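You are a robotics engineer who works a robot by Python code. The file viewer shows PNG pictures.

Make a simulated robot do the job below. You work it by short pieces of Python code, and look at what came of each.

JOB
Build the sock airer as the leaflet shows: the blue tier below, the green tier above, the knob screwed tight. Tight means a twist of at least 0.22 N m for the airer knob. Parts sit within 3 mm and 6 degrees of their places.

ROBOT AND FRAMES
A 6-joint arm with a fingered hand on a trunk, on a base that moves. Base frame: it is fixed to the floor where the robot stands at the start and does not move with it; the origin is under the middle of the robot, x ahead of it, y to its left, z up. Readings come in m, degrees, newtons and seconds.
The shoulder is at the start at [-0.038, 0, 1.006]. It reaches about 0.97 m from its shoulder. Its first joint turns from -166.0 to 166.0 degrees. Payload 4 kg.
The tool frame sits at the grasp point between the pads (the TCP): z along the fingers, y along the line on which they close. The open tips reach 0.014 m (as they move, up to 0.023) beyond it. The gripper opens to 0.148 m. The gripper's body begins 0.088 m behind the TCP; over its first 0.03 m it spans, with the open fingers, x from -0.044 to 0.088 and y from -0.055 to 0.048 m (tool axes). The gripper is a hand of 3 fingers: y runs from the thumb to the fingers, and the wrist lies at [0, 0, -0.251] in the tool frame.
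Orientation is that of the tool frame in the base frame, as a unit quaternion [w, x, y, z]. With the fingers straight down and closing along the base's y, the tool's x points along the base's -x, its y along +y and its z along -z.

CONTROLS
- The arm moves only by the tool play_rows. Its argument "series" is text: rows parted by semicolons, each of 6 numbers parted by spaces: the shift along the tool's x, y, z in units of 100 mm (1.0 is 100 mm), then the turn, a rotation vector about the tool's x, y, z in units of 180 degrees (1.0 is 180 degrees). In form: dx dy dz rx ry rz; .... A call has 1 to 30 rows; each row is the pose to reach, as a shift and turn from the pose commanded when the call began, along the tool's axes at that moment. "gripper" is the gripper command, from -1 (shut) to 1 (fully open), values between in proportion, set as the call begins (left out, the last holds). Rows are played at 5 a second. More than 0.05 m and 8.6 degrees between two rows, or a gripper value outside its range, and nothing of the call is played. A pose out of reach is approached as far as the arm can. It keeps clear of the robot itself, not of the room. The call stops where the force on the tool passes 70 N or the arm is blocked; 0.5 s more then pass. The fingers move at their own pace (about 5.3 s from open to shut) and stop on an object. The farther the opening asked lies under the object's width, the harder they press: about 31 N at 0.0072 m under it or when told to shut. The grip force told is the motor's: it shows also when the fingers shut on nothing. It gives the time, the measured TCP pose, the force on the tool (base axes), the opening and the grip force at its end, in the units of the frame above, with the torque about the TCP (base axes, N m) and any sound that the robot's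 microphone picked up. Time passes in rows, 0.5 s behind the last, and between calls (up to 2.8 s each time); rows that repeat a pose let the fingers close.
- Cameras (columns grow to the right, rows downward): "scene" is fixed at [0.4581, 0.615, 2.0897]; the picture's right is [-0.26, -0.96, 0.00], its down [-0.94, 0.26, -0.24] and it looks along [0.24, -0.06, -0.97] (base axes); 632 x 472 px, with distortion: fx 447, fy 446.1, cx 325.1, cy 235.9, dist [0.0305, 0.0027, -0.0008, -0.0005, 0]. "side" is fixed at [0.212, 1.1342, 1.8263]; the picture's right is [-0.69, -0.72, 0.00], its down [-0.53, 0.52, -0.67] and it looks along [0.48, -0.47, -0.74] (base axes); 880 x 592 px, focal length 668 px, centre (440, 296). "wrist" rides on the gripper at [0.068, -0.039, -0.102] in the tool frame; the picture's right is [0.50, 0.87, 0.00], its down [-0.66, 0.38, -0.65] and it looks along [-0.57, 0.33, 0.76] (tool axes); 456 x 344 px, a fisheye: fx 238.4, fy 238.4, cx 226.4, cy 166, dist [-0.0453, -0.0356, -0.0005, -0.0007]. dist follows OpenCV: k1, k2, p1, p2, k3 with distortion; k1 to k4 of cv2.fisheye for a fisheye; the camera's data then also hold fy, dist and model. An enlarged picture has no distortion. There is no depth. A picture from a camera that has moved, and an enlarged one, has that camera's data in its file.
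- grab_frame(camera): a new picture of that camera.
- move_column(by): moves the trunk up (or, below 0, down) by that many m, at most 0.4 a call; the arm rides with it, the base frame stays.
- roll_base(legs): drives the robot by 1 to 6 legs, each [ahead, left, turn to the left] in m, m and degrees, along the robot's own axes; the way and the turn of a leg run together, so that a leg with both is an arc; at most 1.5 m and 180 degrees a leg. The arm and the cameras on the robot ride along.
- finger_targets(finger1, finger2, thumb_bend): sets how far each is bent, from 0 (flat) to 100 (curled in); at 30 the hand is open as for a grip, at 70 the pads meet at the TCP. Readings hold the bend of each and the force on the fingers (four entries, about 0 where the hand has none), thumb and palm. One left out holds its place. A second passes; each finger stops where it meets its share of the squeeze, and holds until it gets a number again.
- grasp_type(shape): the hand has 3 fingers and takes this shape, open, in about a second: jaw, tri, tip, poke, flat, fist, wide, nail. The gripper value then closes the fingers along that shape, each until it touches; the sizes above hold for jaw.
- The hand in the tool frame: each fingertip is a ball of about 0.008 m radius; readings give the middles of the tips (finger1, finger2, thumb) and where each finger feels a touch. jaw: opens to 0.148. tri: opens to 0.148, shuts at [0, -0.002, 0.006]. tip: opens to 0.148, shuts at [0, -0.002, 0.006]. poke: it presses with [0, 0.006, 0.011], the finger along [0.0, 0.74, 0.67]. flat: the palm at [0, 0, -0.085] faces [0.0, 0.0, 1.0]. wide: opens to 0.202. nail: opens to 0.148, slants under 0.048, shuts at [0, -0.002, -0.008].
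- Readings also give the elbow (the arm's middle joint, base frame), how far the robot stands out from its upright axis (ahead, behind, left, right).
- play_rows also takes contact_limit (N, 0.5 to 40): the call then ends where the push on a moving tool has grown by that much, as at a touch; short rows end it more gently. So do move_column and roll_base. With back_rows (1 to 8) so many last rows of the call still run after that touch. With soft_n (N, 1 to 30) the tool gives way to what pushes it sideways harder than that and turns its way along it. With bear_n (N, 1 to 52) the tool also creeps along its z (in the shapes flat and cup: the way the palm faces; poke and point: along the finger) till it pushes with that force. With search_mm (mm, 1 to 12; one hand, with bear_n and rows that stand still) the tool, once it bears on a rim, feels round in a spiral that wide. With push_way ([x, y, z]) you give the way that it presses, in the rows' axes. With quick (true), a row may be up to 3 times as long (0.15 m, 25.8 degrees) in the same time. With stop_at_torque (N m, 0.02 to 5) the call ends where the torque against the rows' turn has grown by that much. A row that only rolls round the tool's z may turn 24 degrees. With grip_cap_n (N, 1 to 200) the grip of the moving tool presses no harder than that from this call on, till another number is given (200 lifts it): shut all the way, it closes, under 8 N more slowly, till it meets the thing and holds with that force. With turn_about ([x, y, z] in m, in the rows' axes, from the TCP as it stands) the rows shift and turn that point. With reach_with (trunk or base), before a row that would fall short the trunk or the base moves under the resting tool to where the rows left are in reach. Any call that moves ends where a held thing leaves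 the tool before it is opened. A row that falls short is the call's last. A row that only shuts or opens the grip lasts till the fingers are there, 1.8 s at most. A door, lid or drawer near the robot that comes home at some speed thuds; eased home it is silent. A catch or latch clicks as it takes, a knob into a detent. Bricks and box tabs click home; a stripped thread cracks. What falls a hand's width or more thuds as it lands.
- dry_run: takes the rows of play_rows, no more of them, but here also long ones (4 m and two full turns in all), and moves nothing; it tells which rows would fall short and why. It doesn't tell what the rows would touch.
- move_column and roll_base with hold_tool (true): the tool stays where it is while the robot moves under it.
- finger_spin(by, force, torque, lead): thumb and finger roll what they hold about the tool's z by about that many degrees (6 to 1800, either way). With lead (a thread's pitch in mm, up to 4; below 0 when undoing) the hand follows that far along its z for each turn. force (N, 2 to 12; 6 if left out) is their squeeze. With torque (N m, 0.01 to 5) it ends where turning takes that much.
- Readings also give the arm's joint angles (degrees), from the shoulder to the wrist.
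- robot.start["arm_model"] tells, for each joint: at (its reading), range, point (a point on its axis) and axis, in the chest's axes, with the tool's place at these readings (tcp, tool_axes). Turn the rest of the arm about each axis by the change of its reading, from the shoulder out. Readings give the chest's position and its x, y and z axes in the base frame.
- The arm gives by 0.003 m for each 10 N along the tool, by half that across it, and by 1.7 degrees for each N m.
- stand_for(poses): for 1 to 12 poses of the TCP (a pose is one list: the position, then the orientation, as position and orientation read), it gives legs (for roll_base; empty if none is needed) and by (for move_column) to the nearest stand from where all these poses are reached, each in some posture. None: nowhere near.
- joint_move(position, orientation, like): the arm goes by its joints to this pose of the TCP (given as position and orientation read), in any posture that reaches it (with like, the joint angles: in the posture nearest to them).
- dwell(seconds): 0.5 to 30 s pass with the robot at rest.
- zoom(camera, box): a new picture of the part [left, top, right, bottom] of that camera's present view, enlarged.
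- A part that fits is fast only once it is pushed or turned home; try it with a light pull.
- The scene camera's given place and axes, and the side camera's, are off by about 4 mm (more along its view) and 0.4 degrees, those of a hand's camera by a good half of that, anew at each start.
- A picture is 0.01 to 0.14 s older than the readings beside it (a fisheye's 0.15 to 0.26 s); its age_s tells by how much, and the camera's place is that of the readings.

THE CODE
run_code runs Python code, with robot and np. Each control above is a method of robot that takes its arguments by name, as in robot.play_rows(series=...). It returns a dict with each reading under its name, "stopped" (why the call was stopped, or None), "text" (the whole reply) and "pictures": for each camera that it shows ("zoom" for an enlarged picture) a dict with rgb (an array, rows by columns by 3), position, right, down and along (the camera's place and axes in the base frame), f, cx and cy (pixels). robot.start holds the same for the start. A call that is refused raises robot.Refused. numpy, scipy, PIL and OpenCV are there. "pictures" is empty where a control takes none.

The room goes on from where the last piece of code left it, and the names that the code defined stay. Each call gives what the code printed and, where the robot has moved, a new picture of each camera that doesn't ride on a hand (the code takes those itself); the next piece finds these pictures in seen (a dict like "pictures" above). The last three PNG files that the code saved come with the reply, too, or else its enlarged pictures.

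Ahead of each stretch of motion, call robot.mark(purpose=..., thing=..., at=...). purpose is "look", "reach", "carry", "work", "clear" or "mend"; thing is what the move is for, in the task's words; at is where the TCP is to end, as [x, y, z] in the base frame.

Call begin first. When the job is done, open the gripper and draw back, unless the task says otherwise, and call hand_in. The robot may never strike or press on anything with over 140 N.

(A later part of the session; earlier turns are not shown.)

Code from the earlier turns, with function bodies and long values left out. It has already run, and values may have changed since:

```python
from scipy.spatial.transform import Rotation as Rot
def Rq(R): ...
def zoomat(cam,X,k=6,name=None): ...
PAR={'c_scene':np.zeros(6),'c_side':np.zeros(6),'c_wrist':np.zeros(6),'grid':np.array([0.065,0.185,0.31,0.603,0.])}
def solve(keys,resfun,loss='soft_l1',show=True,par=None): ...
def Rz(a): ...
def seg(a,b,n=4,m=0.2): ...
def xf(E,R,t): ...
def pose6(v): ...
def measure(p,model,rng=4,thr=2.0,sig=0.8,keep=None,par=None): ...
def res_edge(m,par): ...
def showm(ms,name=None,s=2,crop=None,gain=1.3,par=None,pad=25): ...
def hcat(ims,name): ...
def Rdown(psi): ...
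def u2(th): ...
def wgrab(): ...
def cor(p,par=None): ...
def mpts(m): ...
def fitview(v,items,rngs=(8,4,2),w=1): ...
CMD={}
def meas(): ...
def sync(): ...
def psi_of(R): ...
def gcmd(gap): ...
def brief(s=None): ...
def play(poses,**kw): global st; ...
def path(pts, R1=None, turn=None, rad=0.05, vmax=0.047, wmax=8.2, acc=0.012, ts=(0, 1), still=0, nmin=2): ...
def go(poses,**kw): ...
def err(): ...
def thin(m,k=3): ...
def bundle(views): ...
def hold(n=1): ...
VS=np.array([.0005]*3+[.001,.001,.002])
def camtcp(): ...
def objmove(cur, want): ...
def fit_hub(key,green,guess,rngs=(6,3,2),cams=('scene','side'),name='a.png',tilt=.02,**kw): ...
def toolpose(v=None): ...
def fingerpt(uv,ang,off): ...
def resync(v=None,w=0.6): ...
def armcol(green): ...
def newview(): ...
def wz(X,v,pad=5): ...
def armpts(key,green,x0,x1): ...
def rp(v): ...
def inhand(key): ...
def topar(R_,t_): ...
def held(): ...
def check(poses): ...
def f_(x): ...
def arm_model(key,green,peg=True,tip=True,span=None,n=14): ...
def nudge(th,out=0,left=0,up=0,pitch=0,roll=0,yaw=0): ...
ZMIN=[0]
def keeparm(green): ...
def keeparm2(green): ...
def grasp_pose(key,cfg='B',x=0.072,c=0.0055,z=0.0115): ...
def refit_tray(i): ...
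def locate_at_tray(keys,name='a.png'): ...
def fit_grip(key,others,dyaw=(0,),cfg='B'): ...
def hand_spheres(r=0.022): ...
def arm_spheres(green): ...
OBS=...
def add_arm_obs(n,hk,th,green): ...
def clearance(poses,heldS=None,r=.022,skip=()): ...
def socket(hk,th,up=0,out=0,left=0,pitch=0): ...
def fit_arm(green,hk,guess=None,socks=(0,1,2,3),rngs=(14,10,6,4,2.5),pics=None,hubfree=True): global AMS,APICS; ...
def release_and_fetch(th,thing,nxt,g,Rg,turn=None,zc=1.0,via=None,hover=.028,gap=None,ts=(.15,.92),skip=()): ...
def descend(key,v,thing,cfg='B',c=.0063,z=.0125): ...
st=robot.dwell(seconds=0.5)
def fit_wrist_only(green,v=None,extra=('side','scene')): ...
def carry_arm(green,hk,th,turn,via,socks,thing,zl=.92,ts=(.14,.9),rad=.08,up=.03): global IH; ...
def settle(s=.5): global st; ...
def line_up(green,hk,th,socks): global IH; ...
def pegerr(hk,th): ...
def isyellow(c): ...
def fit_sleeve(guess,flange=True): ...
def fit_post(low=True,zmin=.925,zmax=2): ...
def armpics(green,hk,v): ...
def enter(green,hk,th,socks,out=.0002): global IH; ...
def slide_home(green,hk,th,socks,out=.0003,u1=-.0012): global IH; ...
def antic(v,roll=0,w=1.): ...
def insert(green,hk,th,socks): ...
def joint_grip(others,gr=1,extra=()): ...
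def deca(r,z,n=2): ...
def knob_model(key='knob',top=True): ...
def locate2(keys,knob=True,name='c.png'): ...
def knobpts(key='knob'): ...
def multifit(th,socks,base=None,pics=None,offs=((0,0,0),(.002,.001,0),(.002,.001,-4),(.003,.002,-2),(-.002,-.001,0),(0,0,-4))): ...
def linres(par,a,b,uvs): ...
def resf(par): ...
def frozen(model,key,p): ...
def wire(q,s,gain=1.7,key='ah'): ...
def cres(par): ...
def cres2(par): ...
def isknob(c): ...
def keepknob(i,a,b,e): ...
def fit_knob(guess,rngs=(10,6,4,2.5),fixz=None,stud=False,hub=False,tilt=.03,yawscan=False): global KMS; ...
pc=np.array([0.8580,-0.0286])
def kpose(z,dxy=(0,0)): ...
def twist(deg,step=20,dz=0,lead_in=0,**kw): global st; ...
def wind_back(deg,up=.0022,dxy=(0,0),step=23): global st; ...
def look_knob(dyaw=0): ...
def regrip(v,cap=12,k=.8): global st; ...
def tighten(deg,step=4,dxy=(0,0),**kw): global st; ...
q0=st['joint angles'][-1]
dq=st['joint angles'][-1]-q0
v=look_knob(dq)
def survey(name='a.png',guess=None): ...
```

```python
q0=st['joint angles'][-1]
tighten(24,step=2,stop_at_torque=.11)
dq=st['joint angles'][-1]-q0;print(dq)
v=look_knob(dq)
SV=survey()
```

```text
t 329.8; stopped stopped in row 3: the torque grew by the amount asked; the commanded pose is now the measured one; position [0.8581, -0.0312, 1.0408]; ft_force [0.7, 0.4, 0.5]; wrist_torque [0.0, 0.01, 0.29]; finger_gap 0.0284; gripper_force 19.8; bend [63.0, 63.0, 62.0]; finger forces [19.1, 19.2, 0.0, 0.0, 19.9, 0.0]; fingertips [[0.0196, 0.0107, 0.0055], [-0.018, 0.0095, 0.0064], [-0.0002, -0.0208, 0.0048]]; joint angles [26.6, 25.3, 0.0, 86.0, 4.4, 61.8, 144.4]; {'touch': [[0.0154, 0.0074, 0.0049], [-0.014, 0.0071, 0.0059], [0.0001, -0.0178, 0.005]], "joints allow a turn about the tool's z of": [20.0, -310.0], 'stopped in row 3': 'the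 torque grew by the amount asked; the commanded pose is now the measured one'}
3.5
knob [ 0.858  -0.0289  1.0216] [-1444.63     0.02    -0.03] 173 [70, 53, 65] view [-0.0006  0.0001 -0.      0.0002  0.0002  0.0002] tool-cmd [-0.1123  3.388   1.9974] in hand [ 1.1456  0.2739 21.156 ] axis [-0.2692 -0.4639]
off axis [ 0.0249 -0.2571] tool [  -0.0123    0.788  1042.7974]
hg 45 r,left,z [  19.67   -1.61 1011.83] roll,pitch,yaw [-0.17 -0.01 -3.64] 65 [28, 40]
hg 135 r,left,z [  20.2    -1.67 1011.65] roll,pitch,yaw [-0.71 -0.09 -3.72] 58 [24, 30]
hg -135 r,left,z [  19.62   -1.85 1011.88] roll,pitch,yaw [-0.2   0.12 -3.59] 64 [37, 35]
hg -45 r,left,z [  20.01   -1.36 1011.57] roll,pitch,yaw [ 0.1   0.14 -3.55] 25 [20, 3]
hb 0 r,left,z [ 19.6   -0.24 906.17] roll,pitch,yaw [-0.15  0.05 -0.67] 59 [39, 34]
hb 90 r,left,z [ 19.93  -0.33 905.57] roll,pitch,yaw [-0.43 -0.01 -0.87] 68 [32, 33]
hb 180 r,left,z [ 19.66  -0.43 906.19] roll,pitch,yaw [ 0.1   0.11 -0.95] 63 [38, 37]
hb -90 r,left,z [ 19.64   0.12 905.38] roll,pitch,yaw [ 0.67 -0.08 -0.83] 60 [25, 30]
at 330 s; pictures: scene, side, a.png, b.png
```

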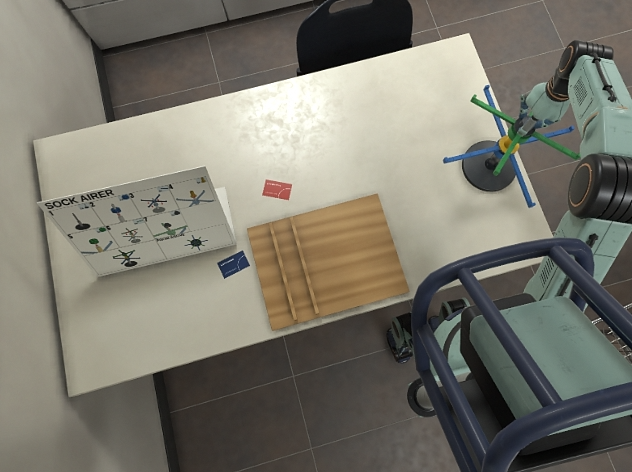

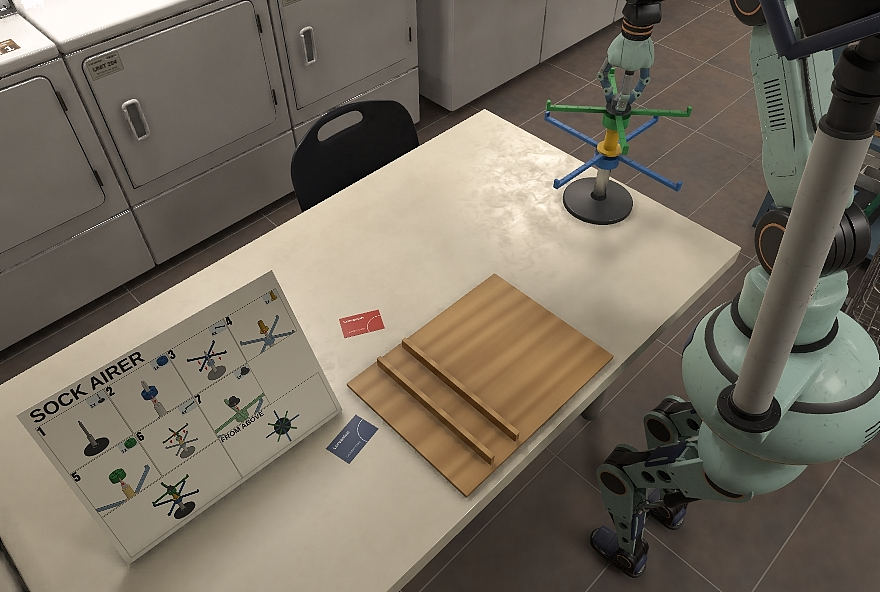

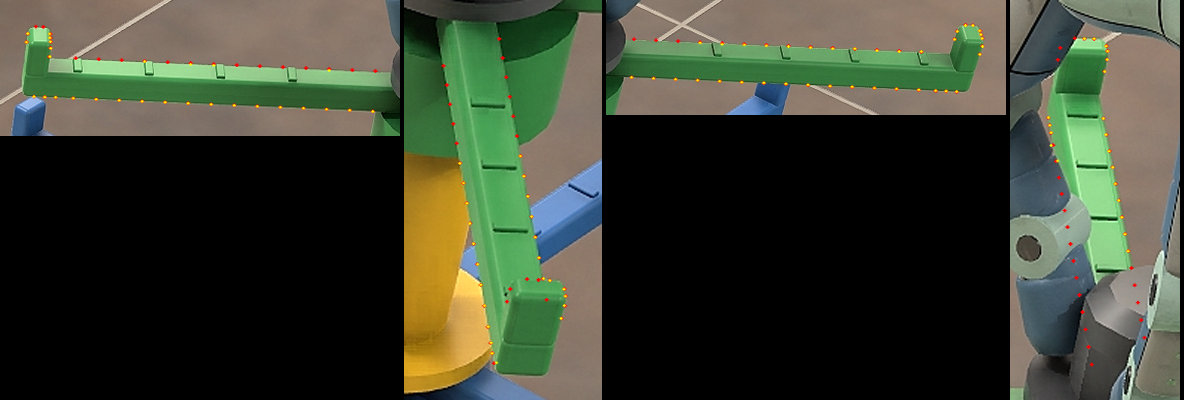

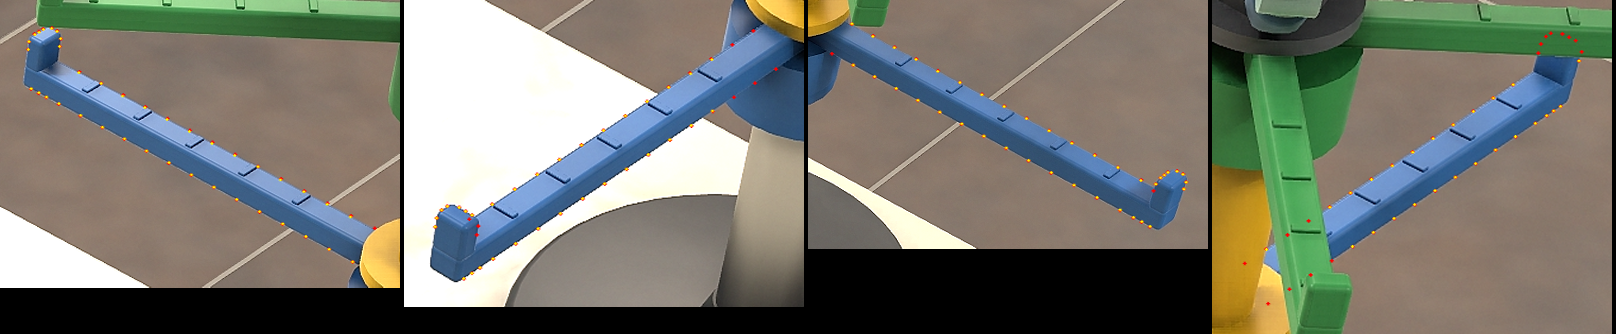

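```python
KY=PAR['kh'].copy();CMD['p'],CMD['R']=toolpose(v)
a=SV['hg',45];Ra,ta=pose6(a)
pg=ta+Ra@[.092,-.0065,0];pg[2]=1.0232;Rg=Rdown(45+60)
robot.mark(purpose='clear',thing='knob',at=[float(pc[0]),float(pc[1]),1.085])
p0=CMD['p'].copy()
rows=path([np.r_[p0[:2],1.092],np.r_[pg[:2],1.092],pg+[0,0,.026]],Rg,rad=.025,vmax=.025,acc=.008,ts=(.3,.8),still=1)
OBS['knob']=(np.r_[pc,1.03],np.r_[pc,1.04],.018)
assert check(rows);clearance(rows,r=.03)
go(hold(1),gripper=gcmd(.044));brief()
assert st['finger_gap']>.04 and max(st['finger forces'])<1
robot.mark(purpose='reach',thing='green tier',at=[float(x) for x in pg])
go(rows);brief()
def knob_now():
    PAR['kh']=KY.copy();ps=[zoomat(c,KY[:3]+[0,0,.008],8) for c in('side','scene')]
    for rng in(5,3,2):
        ms=[measure(q,frozen(knob_model('kh'),'kh',q),rng,keep=keepknob,thr=1.2) for q in ps]
        r=solve(['kh'],lambda par:[res_edge(m,par) for m in ms]+[(par['kh']-KY)/[.0005,.0005,.0005,.5,.003,.003]],show=False,loss='cauchy')
    print('knob change mm',((PAR['kh']-KY)[:3]*1000).round(2),'deg',np.degrees((PAR['kh']-KY)[3:]).round(2),[len(m['idx']) for m in ms])
def hand_vs(a):
    PAR['ax']=a.copy();ZMIN[0]=a[2]-.002;v=newview();wgrab()
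    items=[(wz(armpts('ax',1,x0,x1),v),arm_model('ax',1,peg=False),keeparm(1)) for x0,x1 in((.06,.11),(.105,.135))]+[(wz(knobpts('kh'),v),knob_model('kh'),keepknob)]
    for rng in(16,8,4,2.5):
        ms=[measure(p,m,rng,keep=k) for p,m,k in items]
        for m in ms:m['sd']=1.5
        solve([v],lambda par:[res_edge(m,par) for m in ms]+[par[v]/VS/1.5],show=False,loss='cauchy')
    tp,tR=toolpose(v);Ra,ta=pose6(a);T=np.array([Ra.T@(tp+tR@t-ta)*1000 for t in st['fingertips']]);print('view',PAR[v],'tool-cmd',(tp-CMD['p'])*1000);print(T.round(1))
    hcat([showm([m],None,1) for m in ms],'c.png');return v,T
knob_now();SV=survey();v,T=hand_vs(SV['hg',45])
```

```text
rows 12 min [ 16.  23.   0.  67.   2.  62. 145.] max [ 26.  34.   0.  86.   4.  74. 148.] err 0.0
clearance {'post': (10, 1), 'hubg': (21, 1), 'g315': (14, 1), 'g225': (4, 1), 'g135': (2, 1), 'g45': (9, 1), 'g45t': (18, 11), 'knob': (1, 1)} of 12
t 330.8; stopped None; position [0.858, -0.0314, 1.0407]; ft_force [0.6, -0.1, 0.2]; wrist_torque [-0.03, -0.04, -0.02]; finger_gap 0.0445; gripper_force 0.0; bend [58.0, 58.0, 58.0]; finger forces [0.1, 0.0, 0.0, 0.1, 0.0, 0.0]; fingertips [[0.026, 0.0154, 0.0051], [-0.0255, 0.0157, 0.0064], [0.0005, -0.0303, 0.0051]]; joint angles [26.6, 25.3, 0.0, 86.0, 4.4, 61.8, 144.9]; {'mean force': [-0.11, 0.54, 0.39], "joints allow a turn about the tool's z of": [20.0, -310.0]}
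t 333.4; stopped None; position [0.9462, 0.0352, 1.0486]; ft_force [0.3, 0.3, -0.1]; wrist_torque [-0.01, -0.03, -0.04]; finger_gap 0.0441; gripper_force 0.0; bend [58.0, 58.0, 58.0]; finger forces [0.0, 0.0, 0.0, 0.0, 0.0, 0.0]; fingertips [[0.026, 0.0154, 0.0051], [-0.0255, 0.0157, 0.0064], [0.0005, -0.0303, 0.0051]]; joint angles [16.8, 34.4, 0.0, 68.0, 2.3, 70.4, 148.3]; {"joints allow a turn about the tool's z of": [20.0, -320.0]}
knob change mm [-0.   -0.04 -0.02] deg [ 0.6  -0.09  0.18] [80, 84]
hg 45 r,left,z [  19.62   -1.49 1011.89] roll,pitch,yaw [-0.72  0.02 -3.37] 62 [29, 35]
hg 135 r,left,z [  20.01   -1.35 1011.53] roll,pitch,yaw [-0.57 -0.11 -3.53] 52 [23, 30]
hg -135 r,left,z [  19.87   -1.79 1011.88] roll,pitch,yaw [-0.75  0.27 -2.91] 40 [39, 6]
hg -45 r,left,z [  21.75   -2.37 1009.46] roll,pitch,yaw [-0.41 -0.37 -2.96] 43 [30, 10]
hb 0 r,left,z [ 19.51  -0.28 906.06] roll,pitch,yaw [-0.07 -0.08 -0.6 ] 49 [38, 21]
hb 90 r,left,z [ 19.93  -0.33 905.62] roll,pitch,yaw [-0.48  0.01 -0.87] 68 [32, 33]
hb 180 r,left,z [ 19.82  -0.15 905.72] roll,pitch,yaw [ 0.29 -0.13 -1.07] 62 [38, 36]
hb -90 r,left,z [ 20.05   0.03 905.46] roll,pitch,yaw [ 0.78  0.07 -0.71] 36 [25, 6]
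view [-0.0001  0.0009  0.0014  0.0027 -0.      0.002 ] tool-cmd [-0.1305 -1.5895  1.4076]
[[ 65.3 -24.7  33.2]
 [ 88.6  21.3  32.6]
 [117.6 -22.9  33.3]]
at 333 s; pictures: scene, side, a.png, b.png, c.png
```

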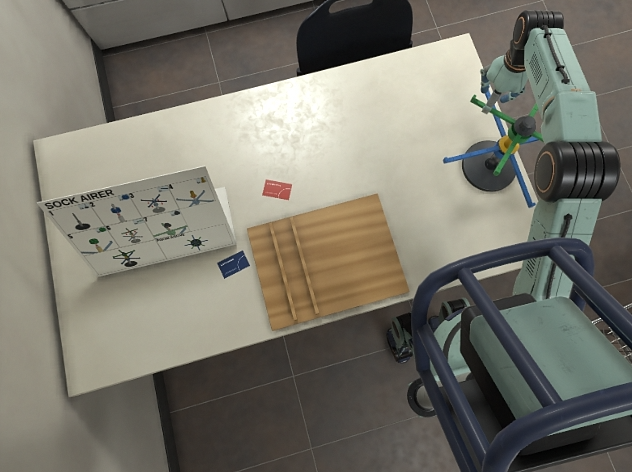

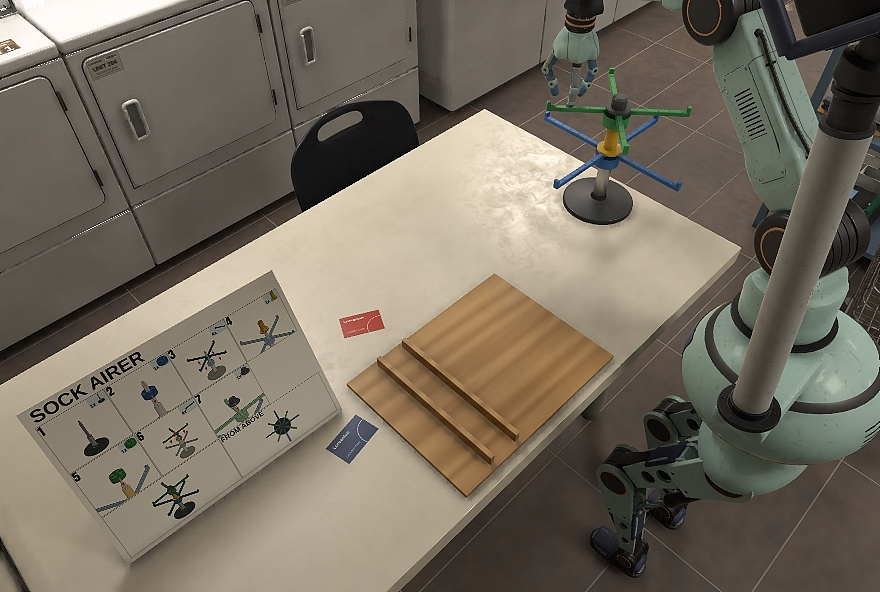

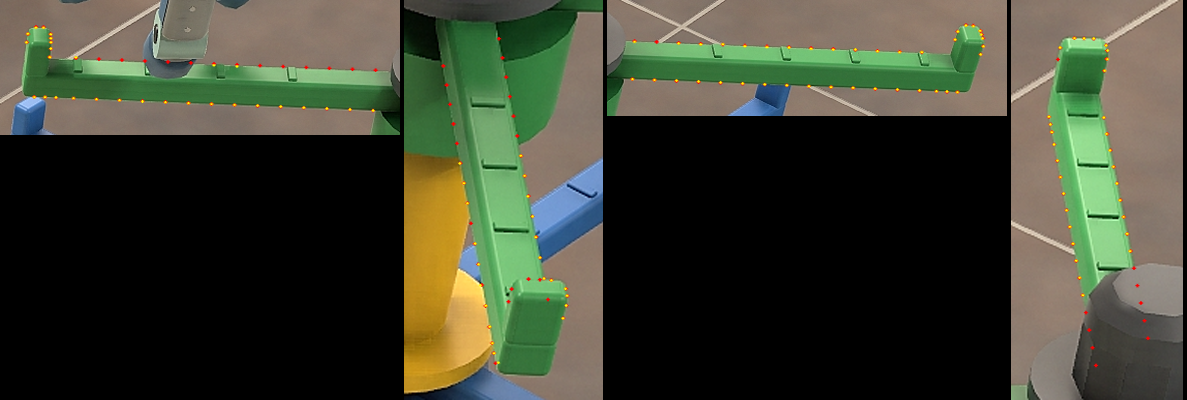

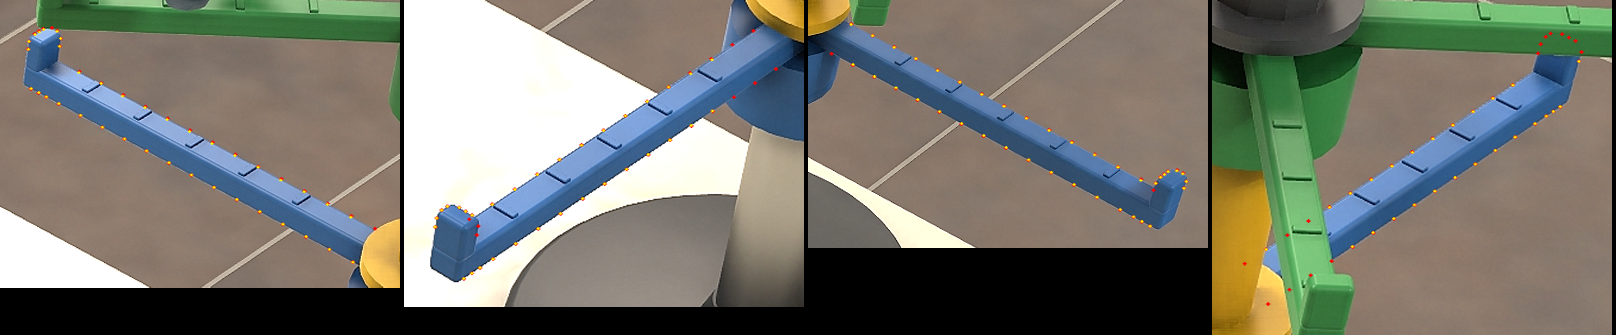

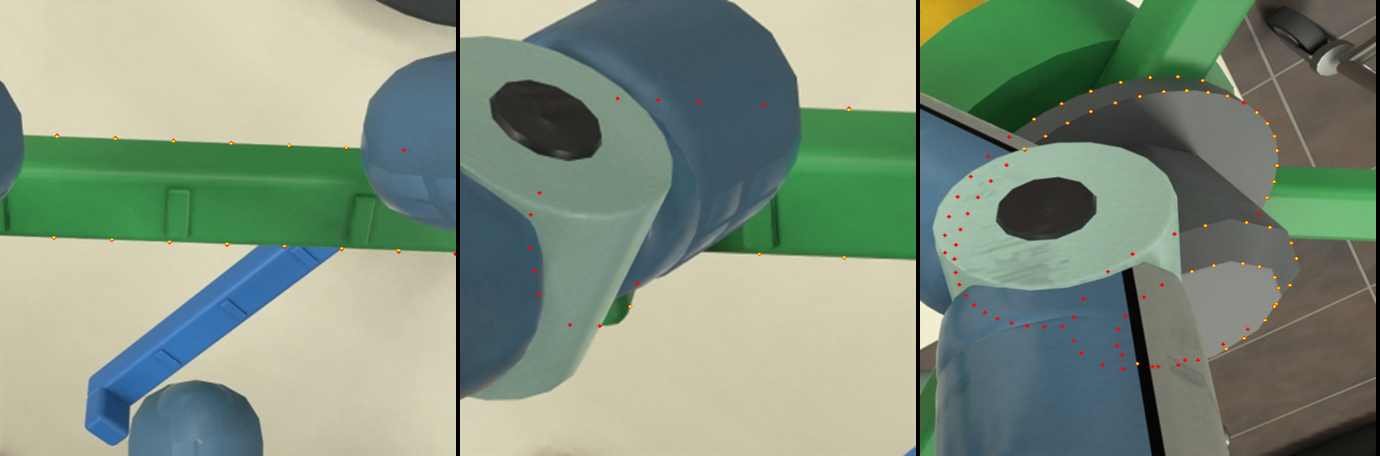

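```python
CMD['p'],CMD['R']=toolpose(v)
pa,Rp=nudge(43,0,3,-27.5,0,0,4);pb,_=nudge(43,0,16,-27.5)
robot.mark(purpose='work',thing='green tier',at=[float(x) for x in pb])
go(path([pa,pb],Rp,rad=.003,vmax=.004,acc=.0025,ts=(0,.55),still=1),contact_limit=2.5);brief()
knob_now();SV=survey();v,T=hand_vs(SV['hg',45])
```

```text
t 336.3; stopped None; position [0.9363, 0.0469, 1.0204]; ft_force [1.4, 0.0, 0.2]; wrist_torque [0.0, -0.01, 0.0]; finger_gap 0.0441; gripper_force 0.0; bend [58.0, 58.0, 58.0]; finger forces [0.1, 0.0, 0.0, 0.0, 0.7, 0.0]; fingertips [[0.026, 0.0154, 0.0051], [-0.0255, 0.0157, 0.0064], [0.0005, -0.0303, 0.0051]]; joint angles [15.9, 33.3, 0.0, 74.5, 2.3, 64.8, 145.0]; {'touch': [None, None, [-0.0061, -0.0271, 0.0063]], "joints allow a turn about the tool's z of": [20.0, -310.0]}
knob change mm [-0.   -0.03 -0.03] deg [ 1.15 -0.03  0.03] [82, 85]
hg 45 r,left,z [  19.51   -0.95 1011.78] roll,pitch,yaw [-0.16 -0.06  0.52] 51 [25, 31]
hg 135 r,left,z [  19.78   -1.1  1011.52] roll,pitch,yaw [-0.65 -0.03 -2.99] 53 [23, 30]
hg -135 r,left,z [  19.89   -1.51 1011.8 ] roll,pitch,yaw [-0.76  0.33 -2.39] 41 [40, 3]
hg -45 r,left,z [  20.09   -1.22 1011.53] roll,pitch,yaw [-0.01  0.16 -2.62] 38 [31, 2]
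hb 0 r,left,z [ 21.2    0.43 905.64] roll,pitch,yaw [ 9.88 -0.01 -0.36] 46 [33, 13]
hb 90 r,left,z [ 19.96  -0.27 905.55] roll,pitch,yaw [-0.34 -0.04 -0.57] 67 [32, 33]
hb 180 r,left,z [ 19.77  -0.09 905.75] roll,pitch,yaw [ 0.24 -0.11 -0.82] 60 [38, 36]
hb -90 r,left,z [ 20.14   0.16 905.43] roll,pitch,yaw [ 0.55  0.04 -0.42] 35 [25, 6]
view [ 0.0002  0.001   0.0001  0.0015 -0.0036  0.002 ] tool-cmd [ 0.4766  0.2376 -1.3867]
[[ 65.9 -15.2   4.7]
 [ 89.   30.8   3.5]
 [118.2 -13.3   4.8]]
at 336 s; pictures: scene, side, a.png, b.png, c.png
```

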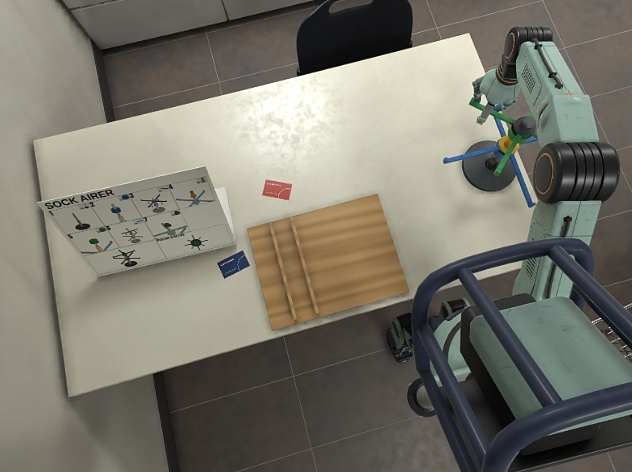

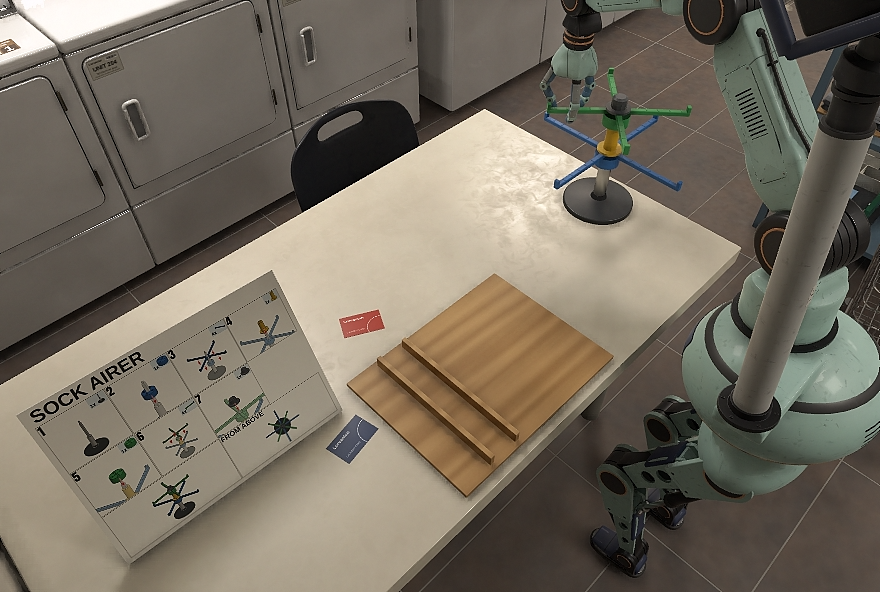

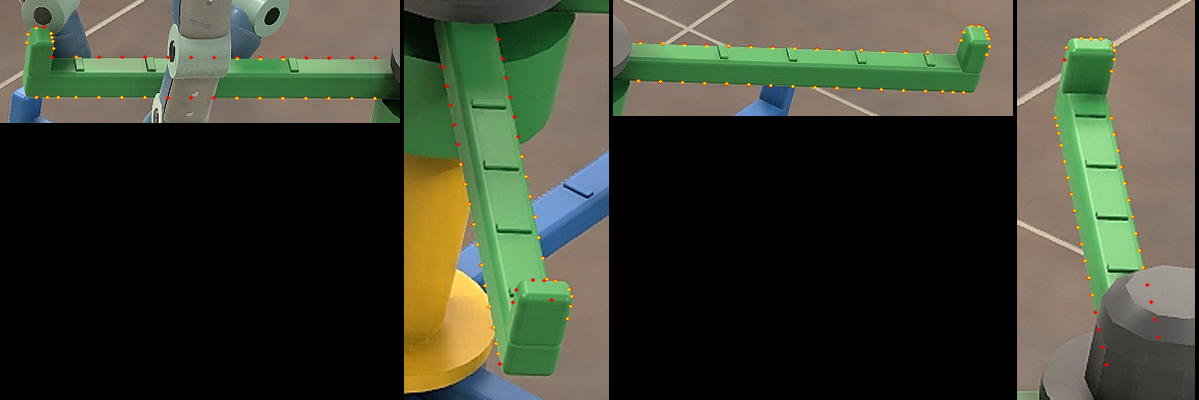

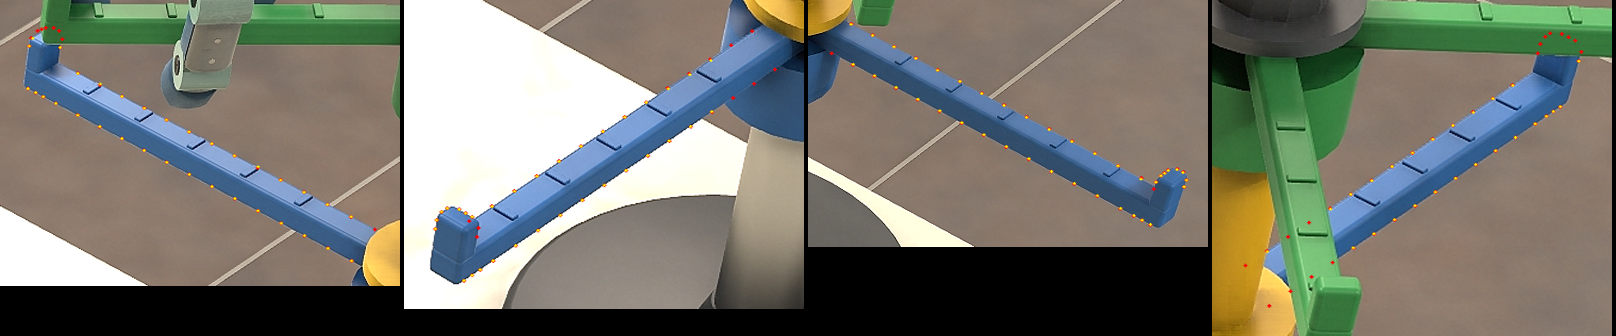

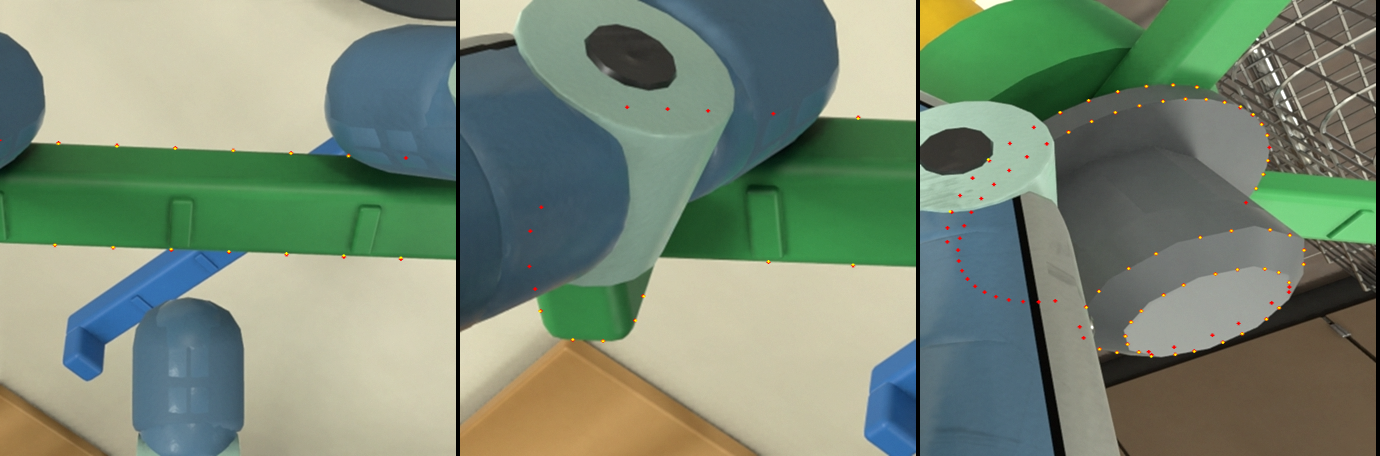

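```python
def deca2(r,z,n=6):
    a=np.arange(11)*np.pi/5;P=np.c_[r*np.cos(a),r*np.sin(a),np.full(11,z)]
    return np.vstack([seg(P[i],P[i+1],n,.15) for i in range(10)])
def knob_yaw():
    d=PAR['knobdim'];El=np.vstack([deca2(d[2],d[3]),deca2(d[4],d[5],4)]);mod=lambda par,C:xf(El,*pose6(par['kh']));out=[]
    for k in(7,9,12):
        k0=PAR['kh'].copy();ps=[zoomat(c,KY[:3]+[0,0,.025],k) for c in('side','scene')]
        for rng in(4,2):
            ms=[measure(q,mod,rng,thr=1.5) for q in ps]
            solve(['kh'],lambda par:[res_edge(m,par)*2 for m in ms]+[(par['kh']-KY)/[.0005,.0005,.0005,.5,.002,.002]],show=False,loss='cauchy')
        out.append(np.degrees(PAR['kh'][3]-KY[3]))
    print('knob yaw vs tight',np.round(out,2),'z',PAR['kh'][2].round(5));return np.mean(out)
y0=knob_yaw()
pb,Rp=nudge(47,0,5.6,0,0,0,3)
go(path([pb],Rp,vmax=.0015,acc=.0015,still=2),contact_limit=2);brief()
knob_now();knob_yaw();SV=survey();v,T=hand_vs(SV['hg',45])
```

```text
knob yaw vs tight [1.46 1.03 1.06] z 1.02172
STOPPED stopped in row 6: the force on the tool changed by as much as was asked; the commanded pose now lies on the row's line, as far along as the tool got
t 338.0; stopped stopped in row 6: the force on the tool changed by as much as was asked; the commanded pose now lies on the row's line, as far along as the tool got; position [0.9346, 0.0512, 1.0201]; ft_force [0.6, -1.7, -0.4]; wrist_torque [0.0, 0.0, -0.07]; finger_gap 0.0449; gripper_force 0.1; bend [58.0, 58.0, 58.0]; finger forces [0.0, 0.0, 0.0, 0.0, 1.8, 0.0]; fingertips [[0.026, 0.0154, 0.0051], [-0.0255, 0.0157, 0.0064], [-0.0004, -0.0299, 0.0052]]; joint angles [15.6, 32.8, 0.0, 75.5, 2.2, 64.3, 142.6]; {'touch': [None, None, [-0.0055, -0.0271, 0.0055]], "joints allow a turn about the tool's z of": [30.0,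 -310.0], 'stopped in row 6': "the force on the tool changed by as much as was asked; the commanded pose now lies on the row's line, as far along as the tool got"}
knob change mm [-0.01 -0.03 -0.02] deg [ 2.11 -0.03  0.04] [81, 84]
knob yaw vs tight [2.48 2.26 2.2 ] z 1.02174
hg 45 r,left,z [  19.5    -0.47 1011.81] roll,pitch,yaw [-0.11 -0.13  2.67] 53 [25, 31]
hg 135 r,left,z [  19.73   -0.69 1011.66] roll,pitch,yaw [-0.72  0.04 -1.86] 54 [23, 30]
hg -135 r,left,z [  20.39   -1.29 1011.72] roll,pitch,yaw [-1.96  0.65 -0.69] 44 [40, 3]
hg -45 r,left,z [  20.06   -0.84 1011.56] roll,pitch,yaw [-0.24  0.2  -1.48] 38 [32, 2]
hb 0 r,left,z [ 20.32   0.49 905.67] roll,pitch,yaw [ 9.29 -0.06  0.18] 45 [32, 11]
hb 90 r,left,z [ 19.99  -0.15 905.57] roll,pitch,yaw [-0.44 -0.04 -0.19] 67 [32, 33]
hb 180 r,left,z [ 19.8   -0.07 905.79] roll,pitch,yaw [ 0.22 -0.14 -0.72] 63 [38, 36]
hb -90 r,left,z [ 20.12   0.27 905.47] roll,pitch,yaw [ 0.56  0.05 -0.06] 35 [24, 6]
view [-0.0005  0.0028  0.0004  0.004  -0.0007  0.0013] tool-cmd [-1.1023  2.4581  1.0397]
[[ 66.9 -15.3   4. ]
 [ 89.7  30.9   2.9]
 [119.3 -12.    3.8]]
at 338 s; pictures: scene, side, a.png, b.png, c.png
```

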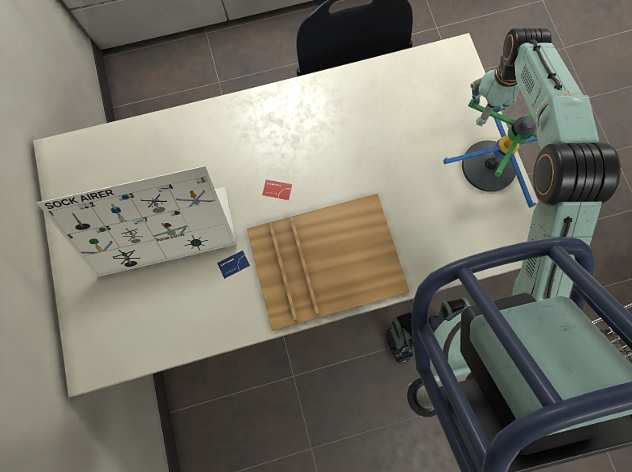

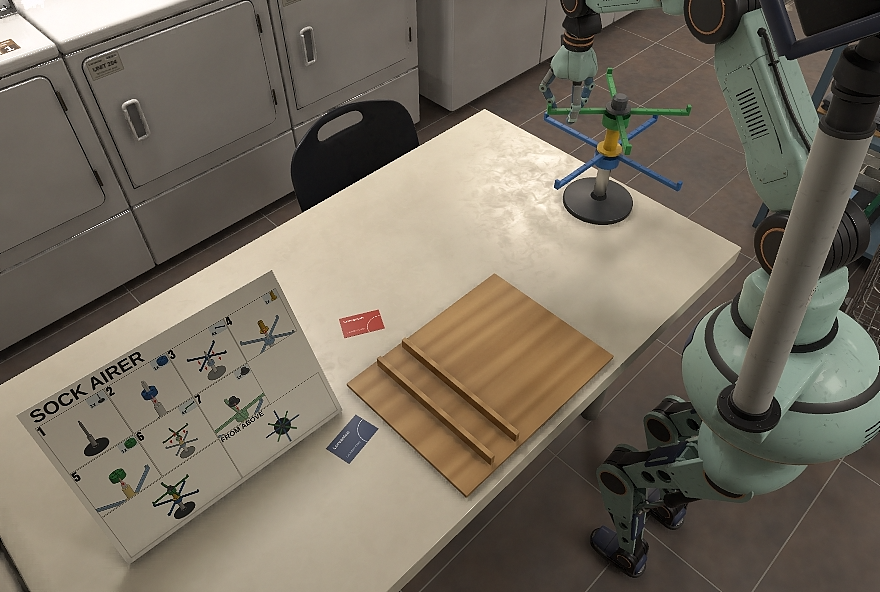

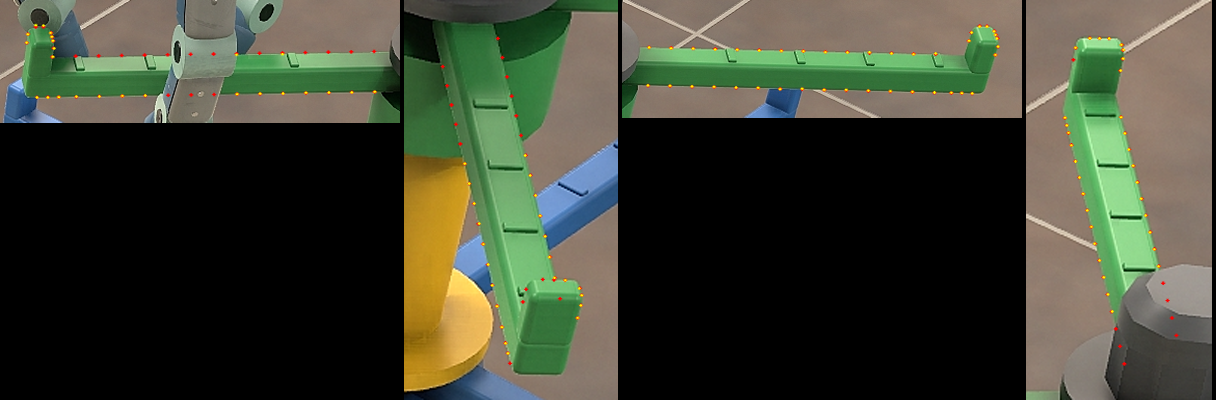

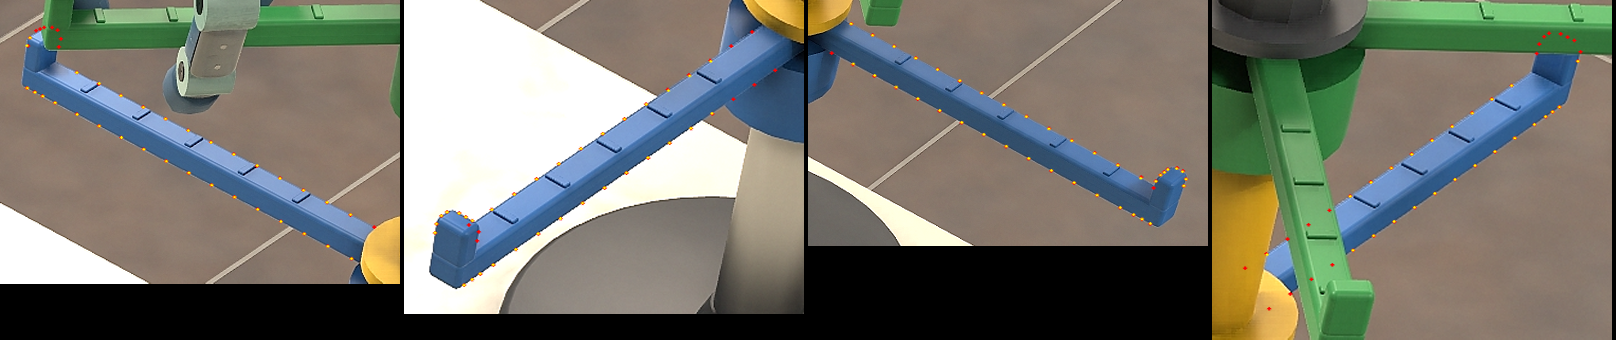

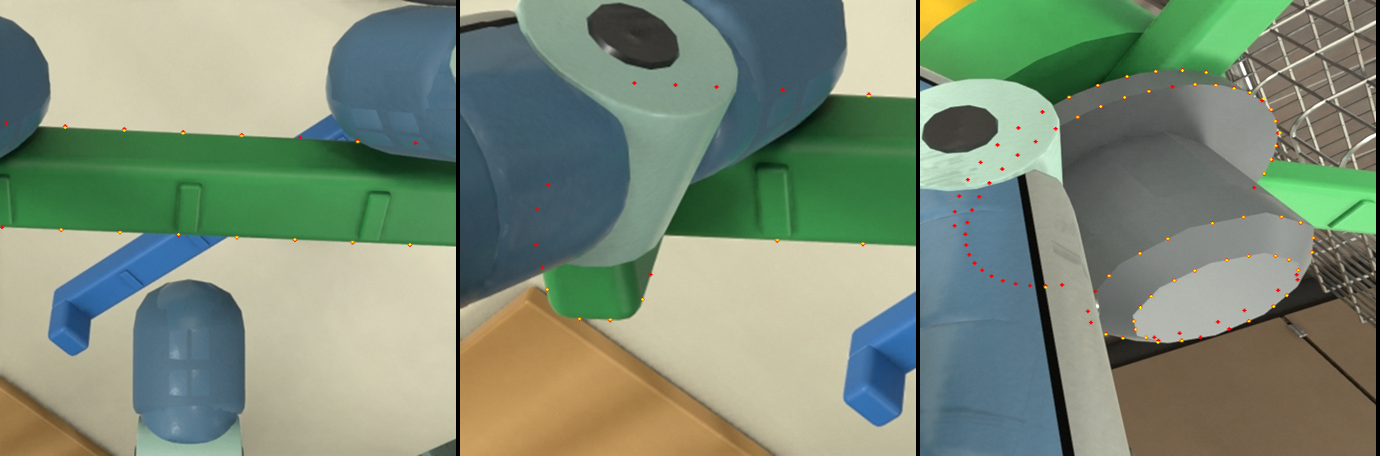

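```python
CMD['p'],CMD['R']=toolpose(v)
kc=KY[:2].copy();gk=np.r_[kc,1.0442];Rk=Rdown(152)
robot.mark(purpose='mend',thing='knob',at=[float(x) for x in gk])
pa,_=nudge(47,0,-6.5,2)
rows=path([pa,np.r_[pa[:2],1.09],np.r_[kc,1.092],gk+[0,0,.018]],Rk,rad=.022,vmax=.025,acc=.006,ts=(.35,.9),still=1)
assert check(rows);clearance(rows,r=.03)
go(rows);brief()
knob_now();knob_yaw();SV=survey();v=look_knob(0)
```

```text
rows 13 min [16. 23.  0. 70.  2. 65. 90.] max [ 26.  33.   0.  84.   4.  74. 142.] err 0.0
clearance {'post': (18, 12), 'hubg': (38, 12), 'g315': (21, 12), 'g225': (25, 12), 'g135': (25, 12), 'g45': (-9, 1), 'g45t': (-5, 1), 'knob': (5, 12)} of 13
t 341.0; stopped None; position [0.8563, -0.0317, 1.0632]; ft_force [-0.1, -0.6, 1.0]; wrist_torque [0.03, -0.02, -0.01]; finger_gap 0.0426; gripper_force 0.0; bend [58.0, 58.0, 59.0]; finger forces [0.1, 0.0, 0.1, 0.0, 0.0, 0.2]; fingertips [[0.026, 0.0154, 0.0051], [-0.0255, 0.0157, 0.0064], [0.0007, -0.0301, 0.0062]]; joint angles [26.7, 24.0, 0.0, 84.5, 3.6, 64.6, 90.2]; {"joints allow a turn about the tool's z of": [80.0, -260.0]}
knob change mm [-0.01 -0.02 -0.  ] deg [ 1.76 -0.09  0.13] [81, 70]
knob yaw vs tight [1.93 1.71 1.72] z 1.02175
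hg 45 r,left,z [  19.49   -0.98 1011.59] roll,pitch,yaw [ 0.14 -0.09  1.82] 63 [34, 38]
hg 135 r,left,z [  19.67   -1.08 1011.71] roll,pitch,yaw [-0.79 -0.06 -2.3 ] 56 [21, 30]
hg -135 r,left,z [  19.7    -1.08 1011.67] roll,pitch,yaw [-0.11 -0.06 -2.22] 74 [39, 34]
hg -45 r,left,z [  22.42   -2.32 1008.38] roll,pitch,yaw [ 0.22 -0.58 -1.69] 22 [13, 6]
hb 0 r,left,z [ 19.44  -0.05 905.92] roll,pitch,yaw [ 0.14 -0.19  0.27] 60 [33, 34]
hb 90 r,left,z [ 19.95  -0.08 905.57] roll,pitch,yaw [-0.42 -0.   -0.1 ] 69 [32, 33]
hb 180 r,left,z [ 19.81  -0.1  905.79] roll,pitch,yaw [ 0.16 -0.12 -0.69] 64 [38, 36]
hb -90 r,left,z [ 19.58   0.3  905.58] roll,pitch,yaw [ 0.46 -0.   -0.06] 55 [23, 26]
knob [ 0.858  -0.0289  1.0216] [-1442.89    -0.1      0.16] 218 [82, 70, 77] view [-0.0006  0.0005 -0.0003  0.0001 -0.0001 -0.0003] tool-cmd [-2.4767 -0.387   0.9174] in hand [ 1.9383 -1.6348 41.4831] axis [0.1588 0.0569]
off axis [-0.0046 -0.2874] tool [  -2.4518   -0.644  1063.1174]
at 341 s; pictures: scene, side, a.png, b.png
```

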